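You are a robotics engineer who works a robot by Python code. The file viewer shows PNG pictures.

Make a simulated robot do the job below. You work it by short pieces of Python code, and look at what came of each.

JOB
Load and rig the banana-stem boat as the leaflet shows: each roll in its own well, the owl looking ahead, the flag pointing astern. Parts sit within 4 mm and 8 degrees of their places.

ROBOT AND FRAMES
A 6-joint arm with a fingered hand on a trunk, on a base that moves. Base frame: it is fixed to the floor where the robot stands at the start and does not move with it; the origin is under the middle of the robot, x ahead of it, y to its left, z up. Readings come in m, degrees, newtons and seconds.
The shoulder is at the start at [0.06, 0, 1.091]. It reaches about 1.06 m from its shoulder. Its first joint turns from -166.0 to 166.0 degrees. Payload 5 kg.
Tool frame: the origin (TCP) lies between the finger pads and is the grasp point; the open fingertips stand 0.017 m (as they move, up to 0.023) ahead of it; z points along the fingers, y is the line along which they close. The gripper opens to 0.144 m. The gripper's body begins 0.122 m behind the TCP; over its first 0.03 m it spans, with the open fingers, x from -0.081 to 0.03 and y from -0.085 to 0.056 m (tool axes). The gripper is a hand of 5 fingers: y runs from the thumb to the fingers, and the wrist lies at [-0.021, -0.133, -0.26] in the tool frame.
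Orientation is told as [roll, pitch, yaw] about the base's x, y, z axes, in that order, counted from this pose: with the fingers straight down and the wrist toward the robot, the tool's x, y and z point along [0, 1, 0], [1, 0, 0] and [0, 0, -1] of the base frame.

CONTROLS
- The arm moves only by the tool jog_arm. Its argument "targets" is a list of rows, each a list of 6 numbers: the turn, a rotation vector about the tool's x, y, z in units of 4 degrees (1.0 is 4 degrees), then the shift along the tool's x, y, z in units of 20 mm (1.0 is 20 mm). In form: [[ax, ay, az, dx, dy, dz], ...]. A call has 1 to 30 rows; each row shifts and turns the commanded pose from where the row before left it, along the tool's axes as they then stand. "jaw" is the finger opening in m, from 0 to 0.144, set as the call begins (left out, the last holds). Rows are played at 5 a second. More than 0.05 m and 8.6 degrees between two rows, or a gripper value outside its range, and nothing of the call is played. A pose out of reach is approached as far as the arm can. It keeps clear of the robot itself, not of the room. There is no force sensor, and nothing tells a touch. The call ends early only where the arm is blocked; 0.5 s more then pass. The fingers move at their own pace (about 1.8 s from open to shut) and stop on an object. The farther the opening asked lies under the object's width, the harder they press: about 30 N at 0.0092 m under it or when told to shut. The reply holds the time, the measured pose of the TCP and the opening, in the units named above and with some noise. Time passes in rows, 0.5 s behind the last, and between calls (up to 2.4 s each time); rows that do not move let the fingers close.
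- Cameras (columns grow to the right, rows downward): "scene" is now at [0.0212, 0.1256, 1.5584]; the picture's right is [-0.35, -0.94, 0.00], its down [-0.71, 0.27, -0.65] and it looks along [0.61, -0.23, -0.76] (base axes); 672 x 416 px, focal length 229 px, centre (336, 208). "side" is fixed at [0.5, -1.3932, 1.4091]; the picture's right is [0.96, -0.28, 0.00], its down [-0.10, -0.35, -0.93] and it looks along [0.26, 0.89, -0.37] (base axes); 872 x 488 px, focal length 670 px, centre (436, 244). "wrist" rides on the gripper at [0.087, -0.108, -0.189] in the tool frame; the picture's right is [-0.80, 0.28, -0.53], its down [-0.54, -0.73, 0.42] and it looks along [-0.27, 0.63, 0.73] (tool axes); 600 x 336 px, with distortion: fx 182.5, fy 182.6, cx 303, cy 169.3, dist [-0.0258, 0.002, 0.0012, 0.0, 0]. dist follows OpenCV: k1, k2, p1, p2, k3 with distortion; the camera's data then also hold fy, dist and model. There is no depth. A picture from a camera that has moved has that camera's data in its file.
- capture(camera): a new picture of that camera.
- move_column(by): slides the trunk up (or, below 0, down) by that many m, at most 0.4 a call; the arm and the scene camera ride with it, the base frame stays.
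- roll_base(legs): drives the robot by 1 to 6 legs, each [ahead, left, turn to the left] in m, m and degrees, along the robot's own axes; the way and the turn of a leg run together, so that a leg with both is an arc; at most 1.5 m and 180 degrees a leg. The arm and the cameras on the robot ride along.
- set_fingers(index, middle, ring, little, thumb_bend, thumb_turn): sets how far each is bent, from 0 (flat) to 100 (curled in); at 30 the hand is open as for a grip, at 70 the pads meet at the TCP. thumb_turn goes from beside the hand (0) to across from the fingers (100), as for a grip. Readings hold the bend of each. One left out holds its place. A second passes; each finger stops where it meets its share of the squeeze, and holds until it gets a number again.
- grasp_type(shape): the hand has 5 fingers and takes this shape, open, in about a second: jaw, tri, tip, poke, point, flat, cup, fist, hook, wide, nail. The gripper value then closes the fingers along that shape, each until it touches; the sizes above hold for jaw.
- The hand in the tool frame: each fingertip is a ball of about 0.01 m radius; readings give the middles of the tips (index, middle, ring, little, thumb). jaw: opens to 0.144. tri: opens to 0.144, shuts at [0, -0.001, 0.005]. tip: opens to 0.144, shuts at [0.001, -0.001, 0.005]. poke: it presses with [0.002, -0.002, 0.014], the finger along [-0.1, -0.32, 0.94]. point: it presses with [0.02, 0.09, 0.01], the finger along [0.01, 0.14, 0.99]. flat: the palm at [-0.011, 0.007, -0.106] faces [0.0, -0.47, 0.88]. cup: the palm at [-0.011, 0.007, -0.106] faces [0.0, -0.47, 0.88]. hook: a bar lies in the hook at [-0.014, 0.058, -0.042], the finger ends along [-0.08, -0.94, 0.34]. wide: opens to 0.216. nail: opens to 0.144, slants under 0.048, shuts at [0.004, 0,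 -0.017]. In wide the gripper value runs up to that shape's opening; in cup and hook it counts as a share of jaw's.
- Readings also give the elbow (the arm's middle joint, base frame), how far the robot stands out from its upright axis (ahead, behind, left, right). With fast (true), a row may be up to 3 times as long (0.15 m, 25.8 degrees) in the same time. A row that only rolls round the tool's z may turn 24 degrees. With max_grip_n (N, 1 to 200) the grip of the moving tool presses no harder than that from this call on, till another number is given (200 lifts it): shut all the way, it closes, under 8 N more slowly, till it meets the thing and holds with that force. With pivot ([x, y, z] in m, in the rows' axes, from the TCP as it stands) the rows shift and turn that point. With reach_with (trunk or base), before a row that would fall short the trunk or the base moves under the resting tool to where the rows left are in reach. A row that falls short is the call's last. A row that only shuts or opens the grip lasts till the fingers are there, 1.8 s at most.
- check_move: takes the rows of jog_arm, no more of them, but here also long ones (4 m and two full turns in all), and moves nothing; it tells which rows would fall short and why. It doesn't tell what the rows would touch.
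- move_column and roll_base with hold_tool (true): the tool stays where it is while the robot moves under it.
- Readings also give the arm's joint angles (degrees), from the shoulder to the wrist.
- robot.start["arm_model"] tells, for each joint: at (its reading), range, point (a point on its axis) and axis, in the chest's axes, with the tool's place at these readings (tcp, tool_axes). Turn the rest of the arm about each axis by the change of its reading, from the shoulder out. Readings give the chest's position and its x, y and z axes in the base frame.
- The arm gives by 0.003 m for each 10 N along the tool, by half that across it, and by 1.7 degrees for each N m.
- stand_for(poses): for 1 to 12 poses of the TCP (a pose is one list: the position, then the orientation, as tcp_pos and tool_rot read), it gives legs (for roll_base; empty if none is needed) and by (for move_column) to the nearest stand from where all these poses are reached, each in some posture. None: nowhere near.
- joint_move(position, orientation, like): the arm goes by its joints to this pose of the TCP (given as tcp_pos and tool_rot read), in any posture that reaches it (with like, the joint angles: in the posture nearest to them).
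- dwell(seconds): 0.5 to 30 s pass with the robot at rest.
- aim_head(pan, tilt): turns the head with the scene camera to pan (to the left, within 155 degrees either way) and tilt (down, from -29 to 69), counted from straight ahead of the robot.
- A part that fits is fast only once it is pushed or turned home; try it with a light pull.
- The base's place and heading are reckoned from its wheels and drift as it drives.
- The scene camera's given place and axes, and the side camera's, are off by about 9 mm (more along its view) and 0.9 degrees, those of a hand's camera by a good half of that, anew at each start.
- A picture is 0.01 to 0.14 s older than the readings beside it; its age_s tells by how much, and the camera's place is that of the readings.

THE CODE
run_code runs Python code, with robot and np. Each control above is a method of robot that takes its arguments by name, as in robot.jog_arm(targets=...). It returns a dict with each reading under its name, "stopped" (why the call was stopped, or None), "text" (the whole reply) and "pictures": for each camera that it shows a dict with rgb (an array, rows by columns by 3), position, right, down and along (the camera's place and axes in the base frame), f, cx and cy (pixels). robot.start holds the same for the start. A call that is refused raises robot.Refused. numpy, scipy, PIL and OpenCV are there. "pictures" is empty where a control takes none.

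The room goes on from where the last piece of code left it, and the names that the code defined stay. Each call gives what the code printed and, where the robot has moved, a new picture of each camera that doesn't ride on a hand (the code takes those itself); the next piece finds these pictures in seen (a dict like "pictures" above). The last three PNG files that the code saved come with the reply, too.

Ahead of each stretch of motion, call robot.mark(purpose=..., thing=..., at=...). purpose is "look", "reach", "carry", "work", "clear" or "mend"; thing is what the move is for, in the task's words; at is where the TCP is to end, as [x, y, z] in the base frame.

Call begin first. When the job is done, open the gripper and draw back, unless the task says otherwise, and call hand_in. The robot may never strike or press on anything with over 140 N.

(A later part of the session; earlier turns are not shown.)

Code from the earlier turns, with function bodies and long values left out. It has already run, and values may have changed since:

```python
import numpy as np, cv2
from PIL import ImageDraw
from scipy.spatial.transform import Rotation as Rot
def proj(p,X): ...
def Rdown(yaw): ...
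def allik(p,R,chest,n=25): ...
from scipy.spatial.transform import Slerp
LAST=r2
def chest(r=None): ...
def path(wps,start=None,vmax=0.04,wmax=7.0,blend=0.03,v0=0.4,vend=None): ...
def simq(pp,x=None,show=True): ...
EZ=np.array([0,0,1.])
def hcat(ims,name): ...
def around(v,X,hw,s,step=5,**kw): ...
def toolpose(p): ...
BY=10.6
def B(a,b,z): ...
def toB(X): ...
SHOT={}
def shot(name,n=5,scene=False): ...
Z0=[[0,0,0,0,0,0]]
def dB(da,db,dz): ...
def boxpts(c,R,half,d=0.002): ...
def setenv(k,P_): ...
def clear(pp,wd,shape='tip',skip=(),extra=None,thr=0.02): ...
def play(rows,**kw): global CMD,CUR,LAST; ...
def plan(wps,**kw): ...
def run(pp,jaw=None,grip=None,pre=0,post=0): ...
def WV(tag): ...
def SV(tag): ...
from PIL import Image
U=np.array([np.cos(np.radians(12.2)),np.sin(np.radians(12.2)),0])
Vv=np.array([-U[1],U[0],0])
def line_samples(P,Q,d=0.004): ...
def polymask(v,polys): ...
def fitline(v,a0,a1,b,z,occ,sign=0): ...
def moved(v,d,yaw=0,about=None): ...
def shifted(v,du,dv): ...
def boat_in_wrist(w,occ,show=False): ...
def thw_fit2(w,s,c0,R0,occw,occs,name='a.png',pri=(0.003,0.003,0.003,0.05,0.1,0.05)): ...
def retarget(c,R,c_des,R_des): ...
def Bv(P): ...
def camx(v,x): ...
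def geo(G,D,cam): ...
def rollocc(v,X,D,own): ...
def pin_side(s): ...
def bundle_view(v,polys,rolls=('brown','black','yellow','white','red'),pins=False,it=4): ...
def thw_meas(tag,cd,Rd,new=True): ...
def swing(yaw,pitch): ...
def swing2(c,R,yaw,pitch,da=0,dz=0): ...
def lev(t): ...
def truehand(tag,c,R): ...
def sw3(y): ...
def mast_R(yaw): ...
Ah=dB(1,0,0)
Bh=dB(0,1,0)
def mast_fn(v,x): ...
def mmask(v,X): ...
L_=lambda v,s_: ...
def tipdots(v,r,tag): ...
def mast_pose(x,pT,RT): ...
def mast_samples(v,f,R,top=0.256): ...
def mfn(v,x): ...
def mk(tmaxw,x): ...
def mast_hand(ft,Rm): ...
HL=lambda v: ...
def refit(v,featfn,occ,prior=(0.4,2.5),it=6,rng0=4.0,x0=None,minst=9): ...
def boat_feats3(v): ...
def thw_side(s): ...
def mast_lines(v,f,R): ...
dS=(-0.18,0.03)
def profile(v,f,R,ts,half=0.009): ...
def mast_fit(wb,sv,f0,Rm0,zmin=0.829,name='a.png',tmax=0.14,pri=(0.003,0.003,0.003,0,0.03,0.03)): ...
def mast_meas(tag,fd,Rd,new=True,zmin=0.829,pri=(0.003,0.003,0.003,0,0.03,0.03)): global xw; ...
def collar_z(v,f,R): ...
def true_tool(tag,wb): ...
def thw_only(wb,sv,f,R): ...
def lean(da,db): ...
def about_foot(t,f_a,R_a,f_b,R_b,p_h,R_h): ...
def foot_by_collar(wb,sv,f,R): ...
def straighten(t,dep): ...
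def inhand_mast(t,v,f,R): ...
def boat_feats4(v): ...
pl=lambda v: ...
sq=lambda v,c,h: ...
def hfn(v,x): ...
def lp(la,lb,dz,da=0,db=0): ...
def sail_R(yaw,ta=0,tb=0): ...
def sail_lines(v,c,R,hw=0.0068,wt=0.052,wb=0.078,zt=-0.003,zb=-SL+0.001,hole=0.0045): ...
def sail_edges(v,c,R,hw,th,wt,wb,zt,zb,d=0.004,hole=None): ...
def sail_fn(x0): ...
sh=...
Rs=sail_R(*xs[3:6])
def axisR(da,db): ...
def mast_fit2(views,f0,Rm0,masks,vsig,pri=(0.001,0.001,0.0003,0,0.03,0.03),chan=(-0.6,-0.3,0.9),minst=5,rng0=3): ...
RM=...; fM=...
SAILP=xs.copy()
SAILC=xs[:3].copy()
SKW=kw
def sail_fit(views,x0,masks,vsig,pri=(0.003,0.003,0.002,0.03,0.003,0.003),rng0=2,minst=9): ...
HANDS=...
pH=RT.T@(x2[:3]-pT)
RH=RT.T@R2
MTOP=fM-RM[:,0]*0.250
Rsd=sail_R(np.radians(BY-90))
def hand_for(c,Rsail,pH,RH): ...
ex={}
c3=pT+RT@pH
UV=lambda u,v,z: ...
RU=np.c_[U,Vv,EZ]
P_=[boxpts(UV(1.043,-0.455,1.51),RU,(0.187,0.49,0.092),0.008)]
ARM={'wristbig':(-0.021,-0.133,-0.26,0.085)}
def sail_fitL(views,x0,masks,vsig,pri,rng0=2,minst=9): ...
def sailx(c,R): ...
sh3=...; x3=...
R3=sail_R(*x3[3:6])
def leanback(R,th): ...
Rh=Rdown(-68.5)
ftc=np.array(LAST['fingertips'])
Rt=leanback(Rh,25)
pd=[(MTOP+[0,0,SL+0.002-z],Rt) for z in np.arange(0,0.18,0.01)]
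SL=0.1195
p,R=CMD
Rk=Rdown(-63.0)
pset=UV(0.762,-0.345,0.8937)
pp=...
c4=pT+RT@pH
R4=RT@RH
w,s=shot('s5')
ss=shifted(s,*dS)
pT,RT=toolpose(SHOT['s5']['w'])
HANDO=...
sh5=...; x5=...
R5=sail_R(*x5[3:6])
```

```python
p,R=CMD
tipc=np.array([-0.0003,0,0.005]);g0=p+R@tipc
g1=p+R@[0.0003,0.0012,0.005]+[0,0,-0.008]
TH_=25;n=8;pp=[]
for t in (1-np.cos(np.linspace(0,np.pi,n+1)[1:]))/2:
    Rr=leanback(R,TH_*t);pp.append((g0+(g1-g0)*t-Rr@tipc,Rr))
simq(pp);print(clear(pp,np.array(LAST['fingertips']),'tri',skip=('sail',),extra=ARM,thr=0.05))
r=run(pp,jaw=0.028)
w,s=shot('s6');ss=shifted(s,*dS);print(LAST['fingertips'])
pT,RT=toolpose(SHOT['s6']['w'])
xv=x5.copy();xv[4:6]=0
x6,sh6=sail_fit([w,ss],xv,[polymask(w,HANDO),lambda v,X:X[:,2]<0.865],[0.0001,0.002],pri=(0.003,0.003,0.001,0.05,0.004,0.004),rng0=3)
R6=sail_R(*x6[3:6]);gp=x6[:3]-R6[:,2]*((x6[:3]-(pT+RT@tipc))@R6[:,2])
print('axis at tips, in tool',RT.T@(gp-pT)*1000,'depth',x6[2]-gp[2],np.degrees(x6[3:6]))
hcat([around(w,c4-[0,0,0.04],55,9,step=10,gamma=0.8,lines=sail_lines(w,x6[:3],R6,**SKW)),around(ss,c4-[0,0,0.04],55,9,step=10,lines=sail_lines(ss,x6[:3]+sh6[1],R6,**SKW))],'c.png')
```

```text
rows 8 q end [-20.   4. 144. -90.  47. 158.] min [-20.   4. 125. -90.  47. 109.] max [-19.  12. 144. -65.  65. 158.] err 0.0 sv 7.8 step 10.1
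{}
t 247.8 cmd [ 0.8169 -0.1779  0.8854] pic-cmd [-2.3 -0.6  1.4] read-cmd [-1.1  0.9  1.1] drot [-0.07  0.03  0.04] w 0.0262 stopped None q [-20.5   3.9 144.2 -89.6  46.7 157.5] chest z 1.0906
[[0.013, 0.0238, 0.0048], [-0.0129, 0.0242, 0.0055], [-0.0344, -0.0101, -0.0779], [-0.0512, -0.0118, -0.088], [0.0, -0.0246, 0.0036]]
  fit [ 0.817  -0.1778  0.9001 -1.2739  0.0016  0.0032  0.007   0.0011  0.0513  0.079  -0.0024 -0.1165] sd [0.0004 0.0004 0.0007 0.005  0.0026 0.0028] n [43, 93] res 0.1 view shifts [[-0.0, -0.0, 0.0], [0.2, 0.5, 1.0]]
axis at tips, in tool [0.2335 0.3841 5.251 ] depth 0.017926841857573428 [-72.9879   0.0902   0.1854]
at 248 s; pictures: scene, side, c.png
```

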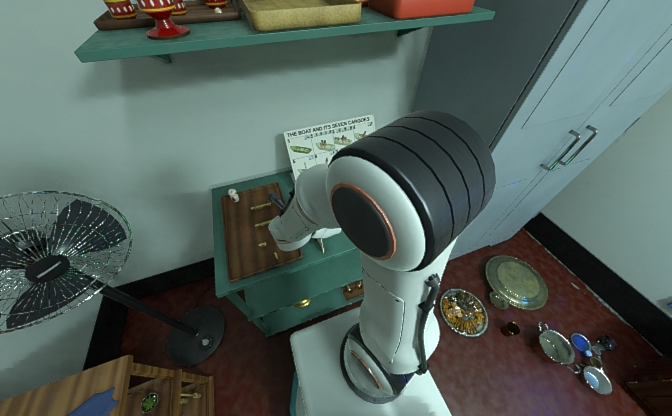

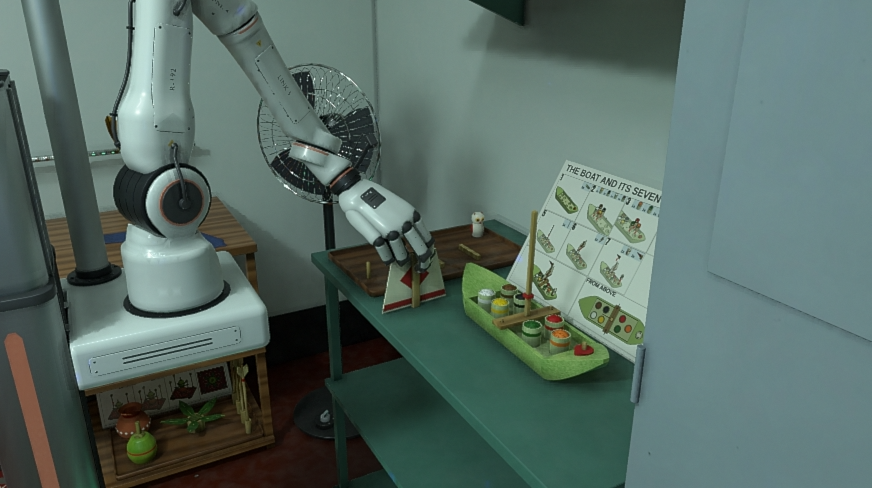

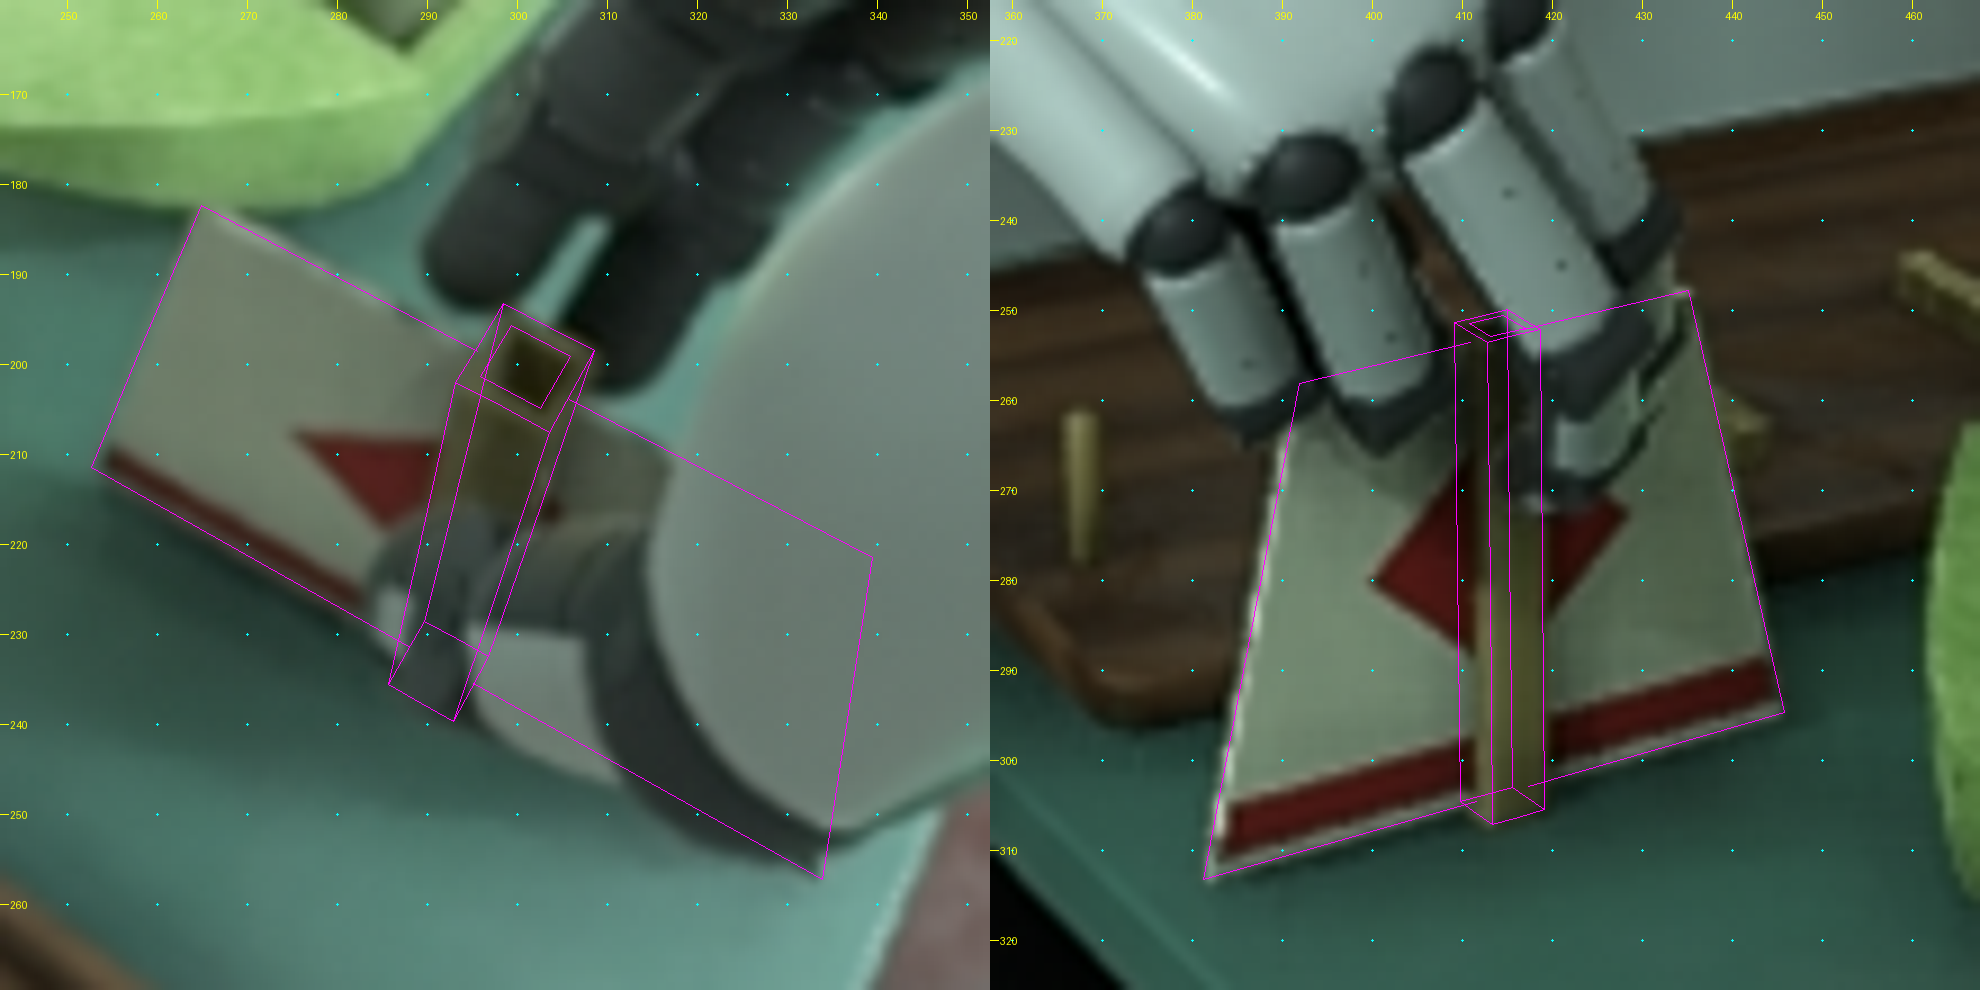

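```python
r=play(Z0*5,jaw=0.0,max_grip_n=7)
w,s=shot('s7');ss=shifted(s,*dS);print(LAST['fingertips'])
pT,RT=toolpose(SHOT['s7']['w'])
HANDC=[[(288,192),(292,170),(305,160),(330,120),(600,120),(600,336),(340,262),(313,243),(300,236),(288,232),(283,222),(284,209),(294,205),(303,208),(312,213),(311,200),(301,192),(295,196)]]
x7,sh7=sail_fit([w,ss],x6,[polymask(w,HANDC),lambda v,X:X[:,2]<0.865],[0.0001,0.002],pri=(0.003,0.003,0.001,0.08,0.02,0.02),rng0=3)
R7=sail_R(*x7[3:6]);gp=x7[:3]-R7[:,2]*((x7[:3]-(pT+RT@tipc))@R7[:,2])
print('axis at tips, in tool',RT.T@(gp-pT)*1000,'depth',x7[2]-gp[2],np.degrees(x7[3:6]))
hcat([around(w,c4-[0,0,0.04],55,9,step=10,gamma=0.8,lines=sail_lines(w,x7[:3],R7,**SKW)),around(ss,c4-[0,0,0.04],55,9,step=10,lines=sail_lines(ss,x7[:3]+sh7[1],R7,**SKW))],'c.png')
```

```text
t 250.0 cmd [ 0.8169 -0.1779  0.8854] pic-cmd [-1.  -1.3  1.5] read-cmd [-1.  -0.1  1.4] drot [-0.1  -0.04  0.03] w 0.0084 stopped None q [-20.4   3.9 144.2 -89.5  46.6 157.3] chest z 1.0906
[[0.0131, 0.0123, 0.0057], [-0.0128, 0.0144, 0.006], [-0.0352, -0.0078, -0.0918], [-0.0521, -0.008, -0.099], [0.0004, -0.0147, 0.0039]]
  fit [ 0.8161 -0.1805  0.9008 -1.2174  0.0271 -0.0314  0.007   0.0011  0.0513  0.079  -0.0024 -0.1165] sd [0.0004 0.0004 0.0007 0.0031 0.0028 0.0026] n [75, 79] res 0.13 view shifts [[0.0, -0.0, 0.0], [-0.9, 1.9, 1.5]]
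axis at tips, in tool [-1.6755  1.0133  4.438 ] depth 0.018682132030423904 [-69.7541   1.5527  -1.8009]
at 250 s; pictures: scene, side, c.png
```

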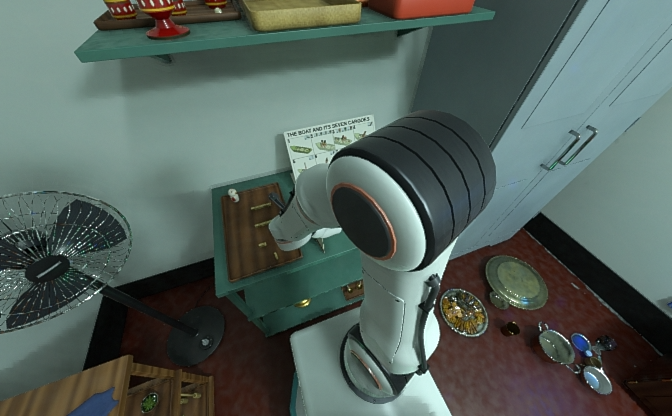

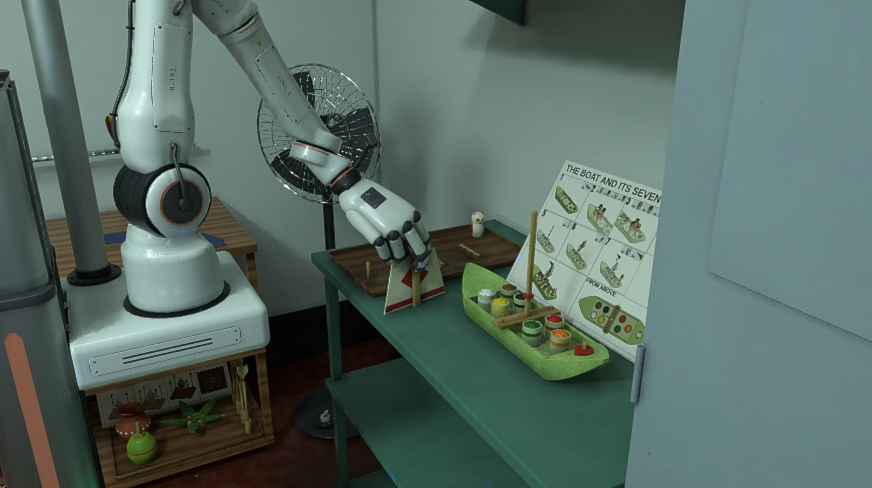

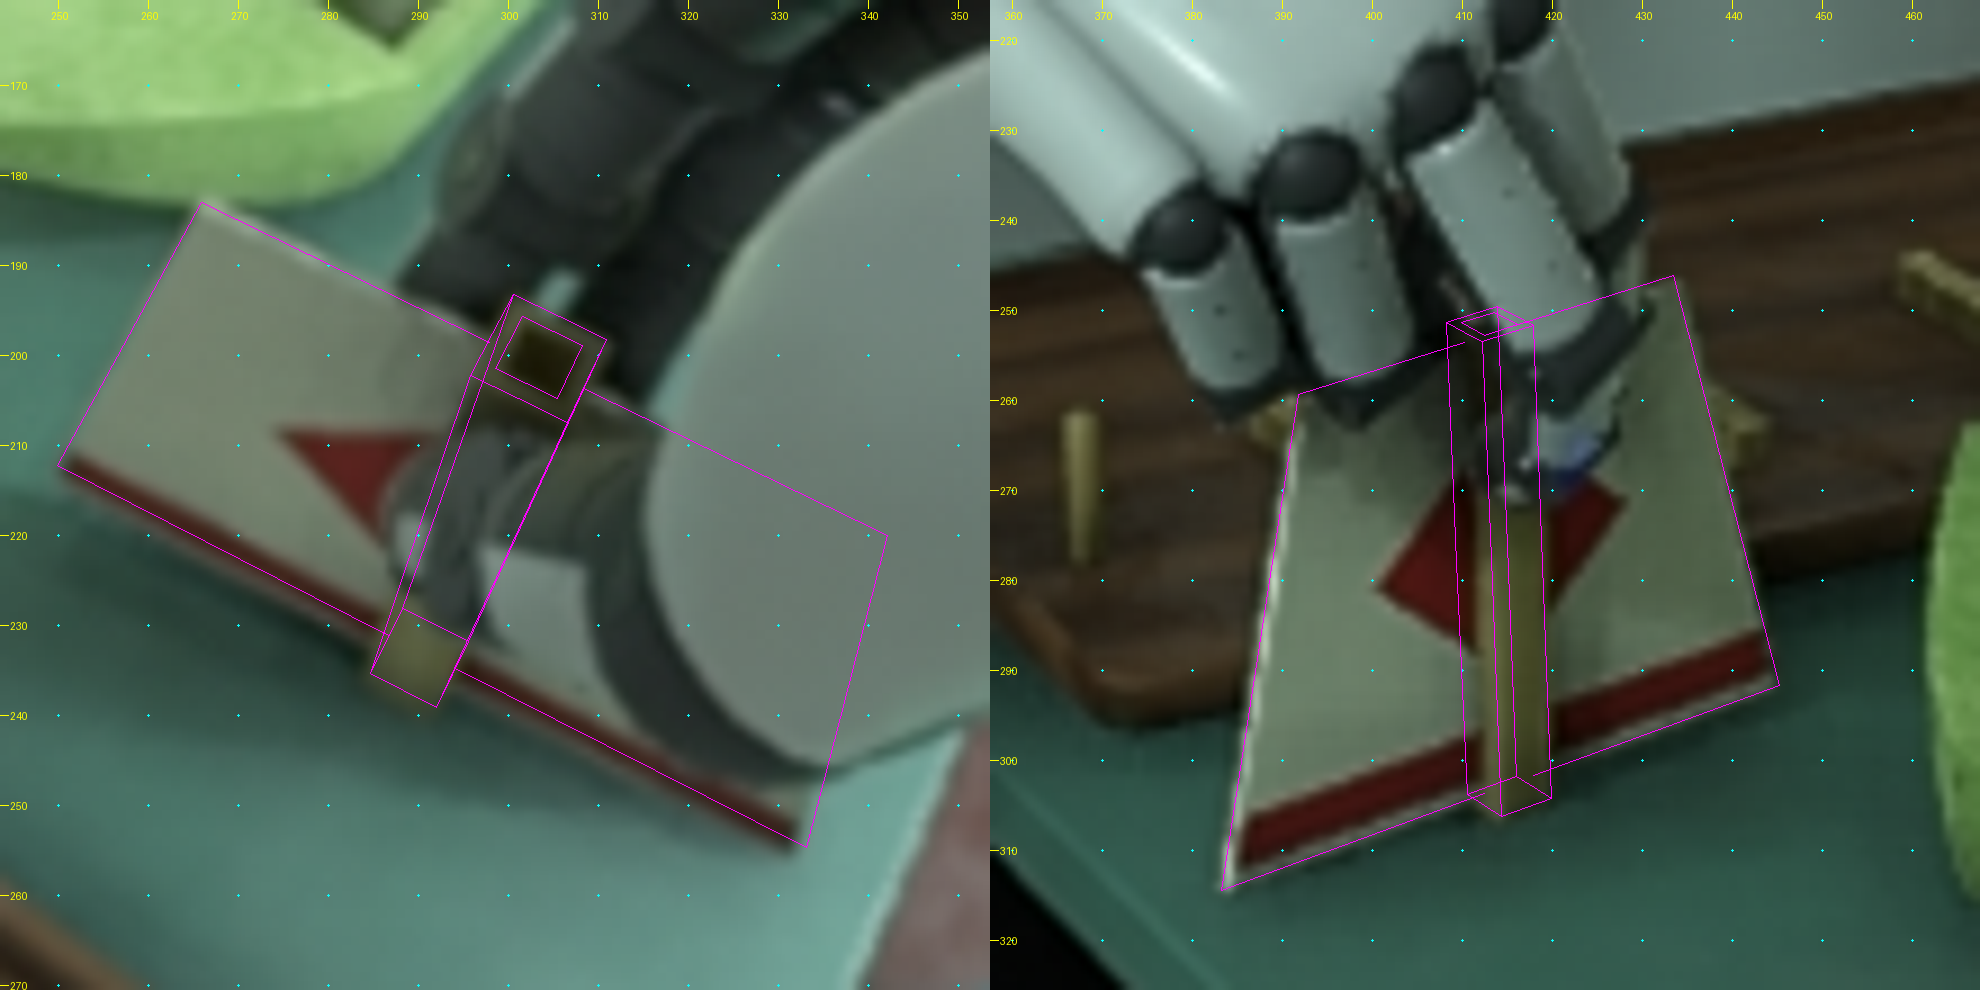

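```python
pH=RT.T@(x7[:3]-pT);RH=RT.T@R7
def sail_ex(pH,RH):
    return {'s%d'%i:(*(pH+RH@[0,y,z]),0.007 if y==0 else 0.003) for i,(y,z) in enumerate([(y,-0.115) for y in(-0.079,-0.04,0,0.04,0.079)]+[(-0.051,-0.003),(0.051,-0.003),(-0.065,-0.06),(0.065,-0.06),(-0.02,-0.115),(0.02,-0.115)])}
ex=sail_ex(pH,RH);ftc=np.array(LAST['fingertips'])
setenv('mast',boxpts(fM-RM[:,0]*0.125,RM,(0.125,0.004,0.004),0.002))
ph,Rh=hand_for(MTOP+[0,0,SL+0.012],Rsd,pH,RH)
p,R=CMD
def slerpR(Ra,Rb,t):return Slerp([0,1],Rot.from_matrix([Ra,Rb]))(t).as_matrix()
pp=plan([(p+[0,0,0.09],slerpR(R,Rh,0.15)),(ph+dB(-0.075,-0.035,0.003),slerpR(R,Rh,0.9)),(ph,Rh)],vmax=0.032,blend=0.05,v0=0.2,vend=0.12)
q=simq(pp);print(ph,len(pp));cl=clear(pp[2:],ftc,'tri',skip=('sail',),extra={**ex,**ARM},thr=0.06);print(cl)
print(np.array([toB(x[0]) for x in pp])[-7:])
assert cl['shelf'][0]>22 and cl['mast'][0]>7
robot.mark(purpose='carry',thing='sail',at=(ph-[0,0,0.174]).tolist())
r=run(pp,post=1)
w,s=shot('s8');ss=shifted(s,*dS);print(LAST['fingertips'])
pT,RT=toolpose(SHOT['s8']['w']);c8=pT+RT@pH;R8=RT@RH
Image.fromarray(w['rgb'].astype(np.uint8)).resize((1500,840),Image.BICUBIC).save('a.png')
hcat([around(w,MTOP,45,11,step=10,gamma=0.8,lines=sail_lines(w,c8,R8,**SKW)+mast_lines(w,fM,RM)),around(ss,MTOP+[0,0,0.05],62,8,step=10,lines=sail_lines(ss,c8,R8,**SKW)+mast_lines(ss,fM,RM))],'c.png')
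```

```text
rows 17 q end [ 11.   1. 103. -56.  59.  84.] min [-21. -11. 103. -87.  47.  84.] max [ 11.   2. 144. -56.  64. 154.] err 0.1 sv 8.0 step 7.9
[ 0.984  -0.3751  1.1529] 17
{'boat': (33.4, 's4', 0), 'table': (56.6, 's2', 0), 'mast': (9.5, 's2', 14), 'shelf': (31.2, 'cam', 11)}
[[-0.0891 -0.0492  1.1289]
 [-0.0695 -0.038   1.1443]
 [-0.046  -0.0257  1.1533]
 [-0.0249 -0.0157  1.1542]
 [-0.0087 -0.0081  1.1536]
 [ 0.0021 -0.0031  1.1531]
 [ 0.0076 -0.0005  1.1529]]
t 254.5 cmd [ 0.984  -0.3751  1.1529] pic-cmd [-0.1 -0.8  0.8] read-cmd [0.  0.5 0.4] drot [0.1  0.08 0.03] w 0.0082 stopped None q [ 11.2   1.1 102.7 -55.3  59.1  83.4] chest z 1.091
[[0.0131, 0.0123, 0.0057], [-0.0128, 0.0144, 0.006], [-0.0358, -0.0075, -0.0936], [-0.052, -0.0081, -0.1], [-0.0006, -0.0159, 0.0042]]
at 255 s; pictures: scene, side, a.png, c.png
```

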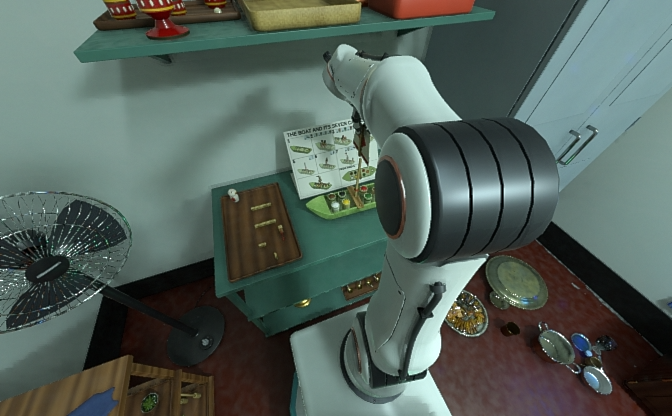

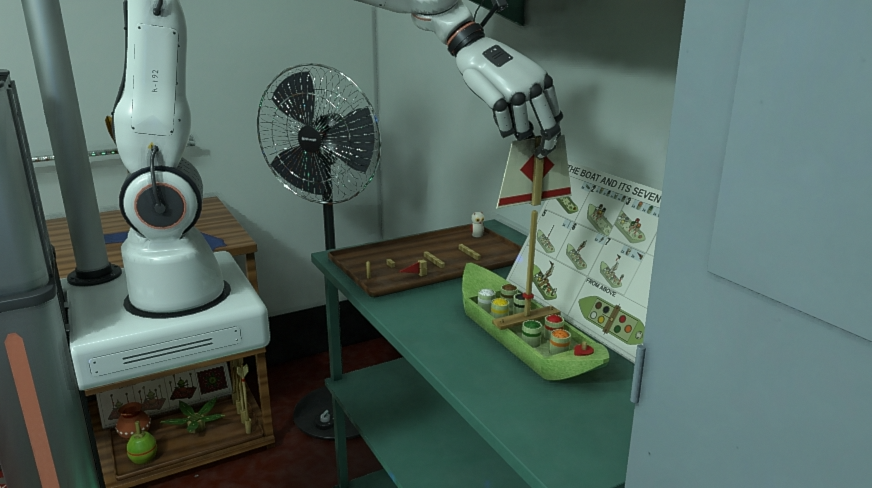

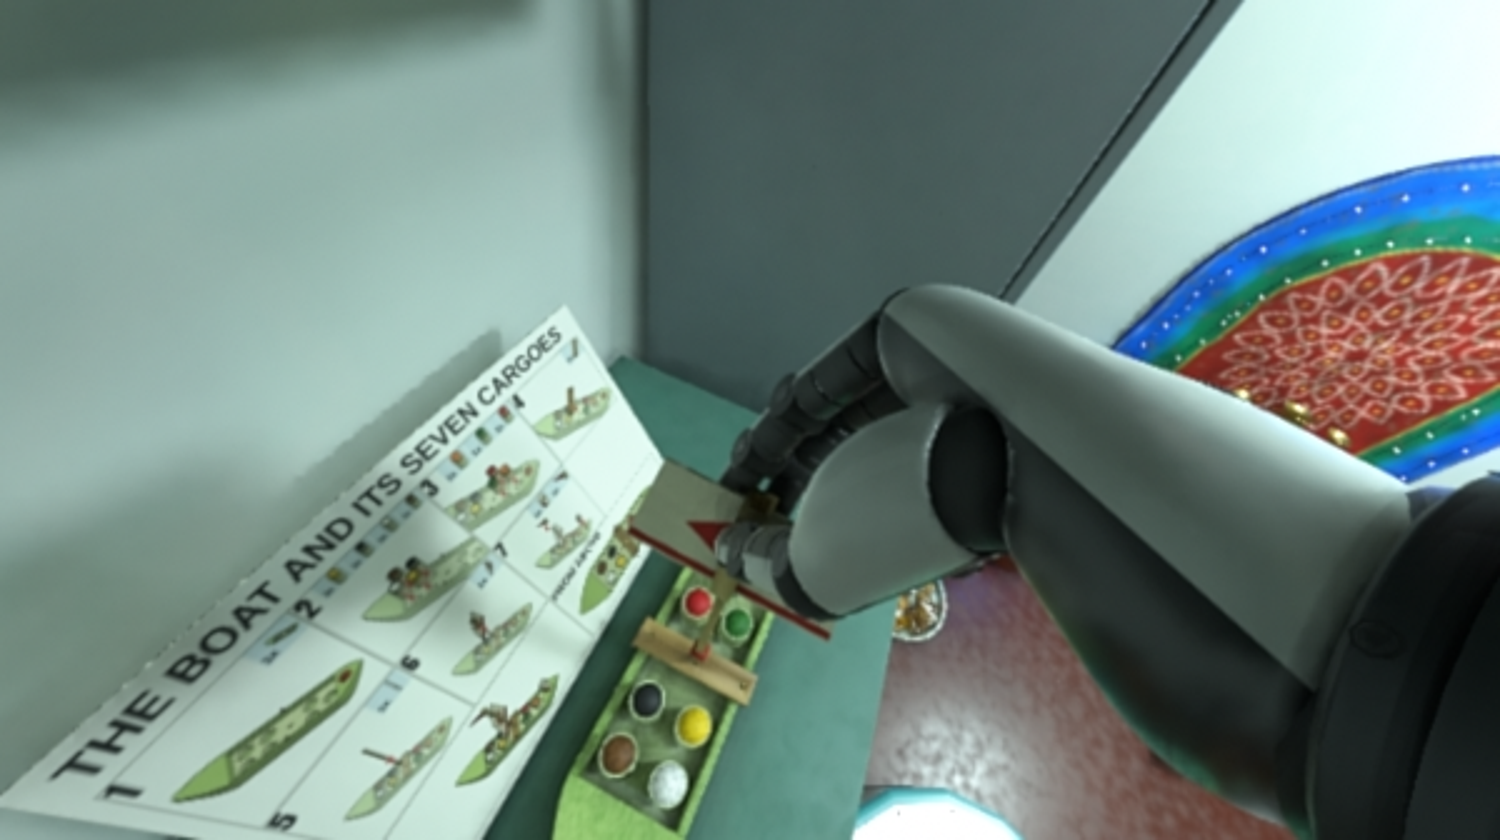

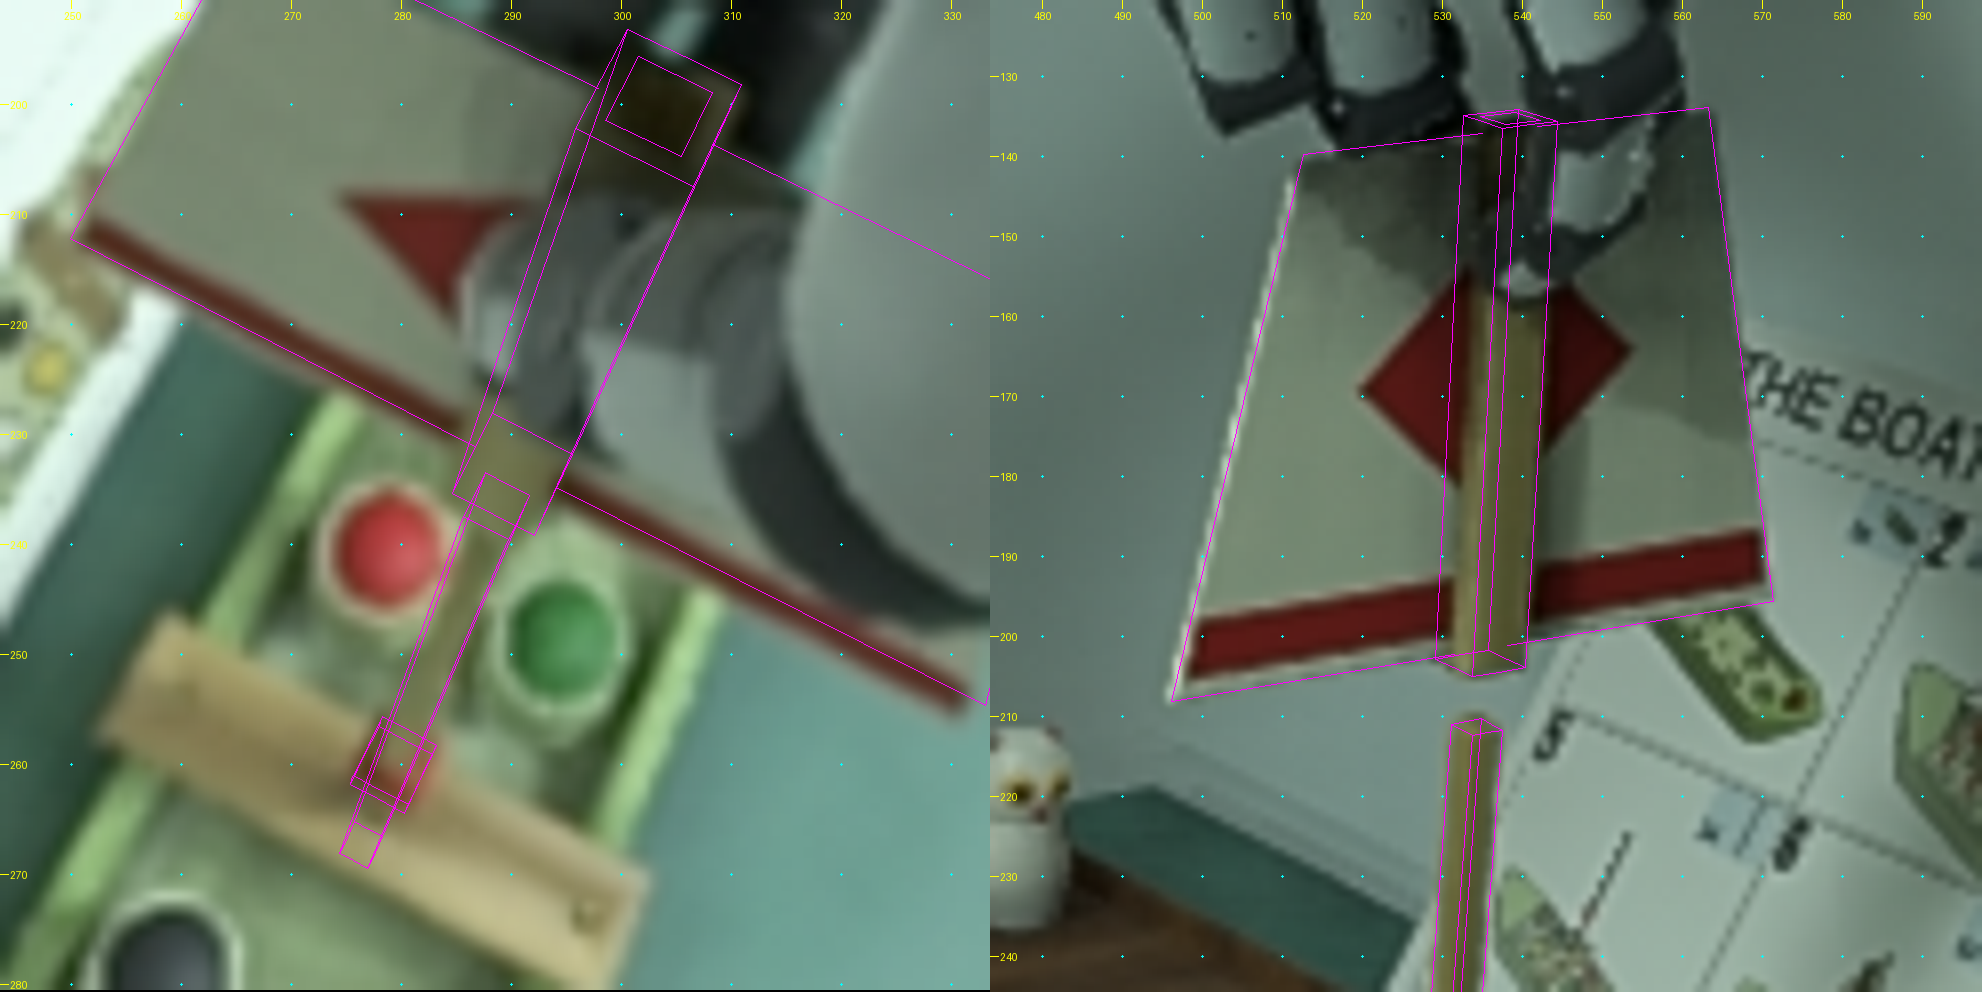

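```python
def sailpoly(v,c,R): return proj(v,c+np.array([[0,0.053,0],[0,0.082,-0.12],[0,0.01,-0.12],[-0.009,0.009,-0.122],[-0.009,-0.009,-0.122],[0,-0.01,-0.12],[0,-0.082,-0.12],[0,-0.053,0]])@R.T)
def meas_sail(tag,c0,R0_,f0,Rm0,x0c=None,name='c.png',zt=1.028):
    w=WV(tag);ss=shifted(SV(tag),*dS)
    occ=polymask(w,HANDC+[sailpoly(w,c0,R0_)])
    wb,xc,_=refit(w,boat_feats3,occ,x0=x0c)
    f,Rm=mast_fit2([wb,ss],f0,Rm0,[lambda v,X:(X[:,2]>0.885)&occ(w,X),lambda v,X:(X[:,2]>0.879)&(X[:,2]<zt)],[0.0001,0.0002],chan=None,minst=7,rng0=1.25,pri=(0.0005,0.0005,0.0002,0,0.008,0.008))
    zs=c0[2]-0.035
    x,sh=sail_fit([wb,ss],sailx(c0,R0_),[polymask(w,HANDC),lambda v,X:X[:,2]<zs],[0.0001,0.0003],pri=(0.003,0.003,0.002,0.05,0.02,0.02),rng0=2)
    c=x[:3];R=sail_R(*x[3:6]);bot=c-R[:,2]*SL;ax=-Rm[:,0];m=f+ax*(bot[2]-f[2])/ax[2]
    print('  sleeve bottom',(toB(bot)*1000).round(2),'mast axis there',(toB(m)*1000).round(2),'lean',np.degrees([R[:,2]@Ah,R[:,2]@Bh]).round(2),'yaw off',round(np.degrees(x[3])-(BY-90),2))
    hcat([around(wb,bot,28,16,step=10,gamma=0.8,lines=sail_lines(wb,c,R,**SKW)+mast_lines(wb,f,Rm)),around(ss,bot,24,20,step=10,lines=sail_lines(ss,c,R,**SKW)+mast_lines(ss,f,Rm))],name)
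    return wb,xc,c,R,f,Rm
wb8,xc8,c8,R8,f8,Rm8=meas_sail('s8',c8,R8,fM,RM)
hcat([around(wb8,MTOP,22,20,step=0,gamma=0.8),around(ss,MTOP,16,28,step=0)],'a.png')
```

```text
view corr [-0.23 -0.29 -0.11  0.17  1.82  2.79] [11, 24, 3, 24, 23, 24, 22, 7, 24, 218] 0.21
  fit [-0.0003 -0.0001 -0.      0.      0.0047  0.0026] sd [0.0003 0.0004 0.0002 0.0026 0.0018] n [87, 150] res 0.16 view shifts [[-0.0, -0.0, -0.0], [-0.0, 0.0, 0.0]]
  foot [  0.85  -0.96 785.5 ] lean a,b deg [ 2.06 -0.04] thwart [  2.37  -0.99 827.7 ] top [   9.77   -1.13 1033.5 ]
  fit [ 0.9836 -0.3745  1.1664 -1.399   0.006  -0.0152  0.007   0.0011  0.0513  0.079  -0.0024 -0.1165] sd [0.0002 0.0003 0.0003 0.0028 0.0026 0.0029] n [74, 90] res 0.17 view shifts [[-0.0, 0.0, -0.0], [0.1, -0.0, 0.1]]
  sleeve bottom [   6.58    1.09 1046.88] mast axis there [  10.25   -1.14 1046.88] lean [ 0.18 -0.92] yaw off -0.66
at 255 s; pictures: c.png, a.png
```

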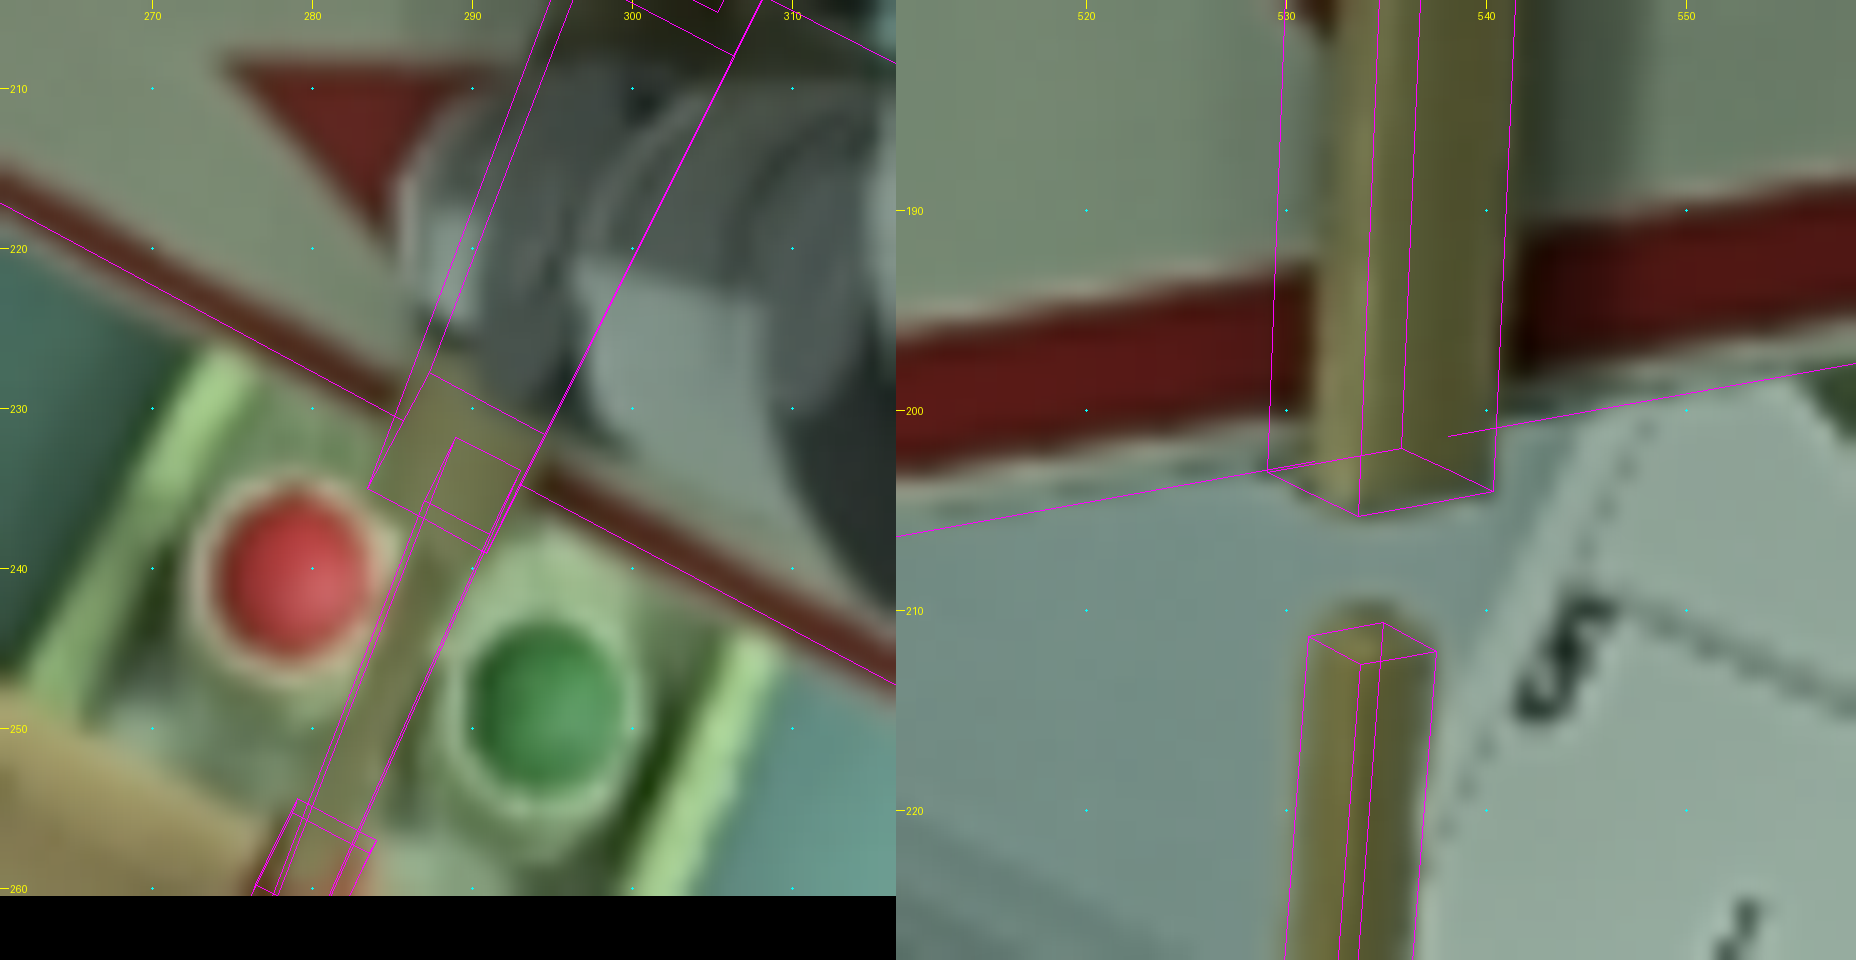

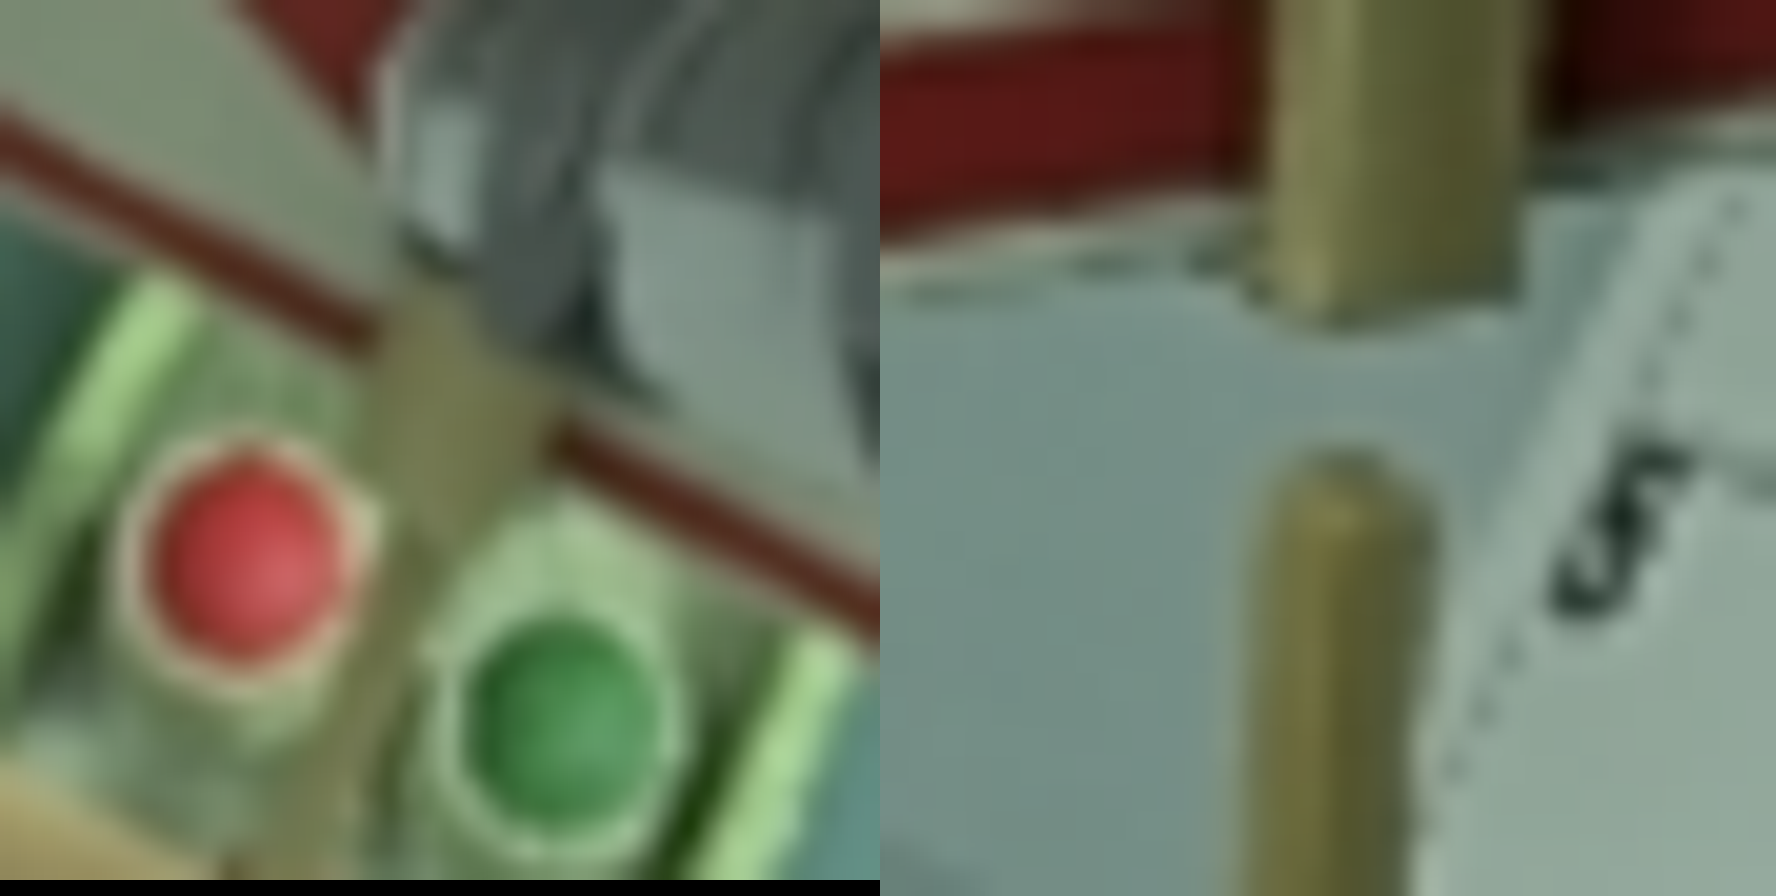

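```python
import matplotlib
matplotlib.use('Agg');import matplotlib.pyplot as plt
def prof(v,P0,d,ts):
    u=proj(v,P0+ts[:,None]*d).astype(np.float32)
    return cv2.remap(v['rgb'].astype(np.float32),u[None,:,0],u[None,:,1],cv2.INTER_CUBIC)[0]
ts=np.linspace(-0.02,0.02,321)
fig,axs=plt.subplots(2,4,figsize=(19,9))
def pl(ax,v,P0,d,tt):
    pr=prof(v,P0,d,ts)
    for i,c_ in enumerate('rgb'):ax.plot(ts*1000,pr[:,i],c_)
    g=np.linalg.norm(np.gradient(pr,axis=0),axis=1);ax.plot(ts*1000,g*30,'k');ax.set_title(tt);ax.set_xticks(np.arange(-20,21,2));ax.grid();ax.tick_params(labelsize=7)
for j,z in enumerate((1.047,1.051,1.055,1.060)):pl(axs[0,j],wb8,B(0.0005,0,z),Bh,'sleeve z%.3f'%z)
for j,z in enumerate((1.02,1.0,0.97,0.93)):pl(axs[1,j],wb8,B(0.0045-(1.035-z)*0.032,0,z),Bh,'mast z%.3f'%z)
plt.tight_layout();plt.savefig('a.png',dpi=100);plt.close()
print(toB(wb8['position']))
```

```text
Traceback (most recent call last):
  File "code176", line 2, in <module>
    import matplotlib
ModuleNotFoundError: No module named 'matplotlib'
at 255 s; pictures: none, as the robot has not moved
```

```python
def prof(v,P0,d,ts):
    u=proj(v,P0+ts[:,None]*d).astype(np.float32)
    return cv2.remap(v['rgb'].astype(np.float32),u[None,:,0],u[None,:,1],cv2.INTER_CUBIC)[0]
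ts=np.linspace(-0.016,0.016,321)
def peaks(v,P0,d):
    pr=prof(v,P0,d,ts);g=np.linalg.norm(pr[20:]-pr[:-20],axis=1);t=ts[10:-10]
    from scipy.signal import find_peaks
    i,_=find_peaks(g,height=10,distance=25);return [(round(t[k]*1000,1),int(g[k])) for k in i]
for z in(1.047,1.050,1.053,1.056,1.06,1.065):print('sleeve',z,peaks(wb8,B(0.0005,0,z),Bh))
for z in(1.025,1.02,1.01,1.0,0.985,0.97,0.95,0.93,0.91):print('mast',z,peaks(wb8,B(0.0048-(1.035-z)*0.033,0,z),Bh))
print(toB(wb8['position']))
zs=np.linspace(1.10,0.88,880)
im=np.array([prof(wb8,B(0.002,0,z),Bh,np.linspace(-0.03,0.03,900)) for z in zs]);im=Image.fromarray(np.clip(im*1.3,0,255).astype(np.uint8));d=ImageDraw.Draw(im)
for b in range(-10,11,2):d.line([(450+b*15,0),(450+b*15,880)],fill=(255,0,255) if b==0 else(0,255,255) if b%10==0 else None,width=1) if b%10==0 else d.line([(450+b*15,0),(450+b*15,15)],fill=(255,255,0))
im.save('a.png')
```

```text
sleeve 1.047 [(np.float64(-12.0), 10), (np.float64(-6.9), 65), (np.float64(3.9), 12), (np.float64(8.5), 27), (np.float64(11.2), 12), (np.float64(14.3), 11)]
sleeve 1.05 [(np.float64(-10.3), 26), (np.float64(-7.8), 48), (np.float64(8.4), 24), (np.float64(11.5), 14), (np.float64(14.4), 18)]
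sleeve 1.053 [(np.float64(-10.4), 53), (np.float64(8.4), 24), (np.float64(11.4), 13), (np.float64(14.7), 18)]
sleeve 1.056 [(np.float64(-14.6), 12), (np.float64(-10.4), 73), (np.float64(-7.5), 21), (np.float64(4.3), 10), (np.float64(8.6), 26), (np.float64(14.9), 17)]
sleeve 1.06 [(np.float64(-14.9), 15), (np.float64(-9.9), 54), (np.float64(9.5), 18), (np.float64(13.9), 12)]
sleeve 1.065 [(np.float64(-9.6), 14), (np.float64(-7.0), 41), (np.float64(8.1), 19)]
mast 1.025 [(np.float64(-12.9), 26), (np.float64(-5.8), 51), (np.float64(3.3), 47), (np.float64(8.8), 10), (np.float64(11.4), 15), (np.float64(14.6), 36)]
mast 1.02 [(np.float64(-13.0), 64), (np.float64(-8.3), 18), (np.float64(-5.0), 60), (np.float64(-2.1), 13), (np.float64(3.0), 102), (np.float64(8.3), 50), (np.float64(11.1), 17), (np.float64(14.6), 22)]
mast 1.01 [(np.float64(-10.6), 106), (np.float64(-5.3), 58), (np.float64(2.7), 85), (np.float64(6.5), 68)]
mast 1.0 [(np.float64(-13.6), 30), (np.float64(-9.9), 108), (np.float64(-4.3), 65), (np.float64(2.4), 49), (np.float64(5.2), 30), (np.float64(12.8), 22)]
mast 0.985 [(np.float64(-10.5), 110), (np.float64(-7.7), 87), (np.float64(-3.9), 14), (np.float64(2.6), 78), (np.float64(6.1), 66), (np.float64(9.5), 12), (np.float64(14.9), 19)]
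mast 0.97 [(np.float64(-12.8), 73), (np.float64(-8.8), 65), (np.float64(-4.5), 35), (np.float64(3.0), 58), (np.float64(9.3), 60), (np.float64(11.8), 34)]
mast 0.95 [(np.float64(-9.4), 37), (np.float64(-5.2), 42), (np.float64(-1.2), 12), (np.float64(4.9), 34), (np.float64(9.5), 25)]
mast 0.93 [(np.float64(-12.6), 33), (np.float64(-6.8), 25), (np.float64(11.7), 10)]
mast 0.91 [(np.float64(-10.7), 19), (np.float64(-7.9), 29), (np.float64(6.3), 16), (np.float64(10.3), 13)]
[-0.1025 -0.009   1.3561]
at 255 s; pictures: a.png
```

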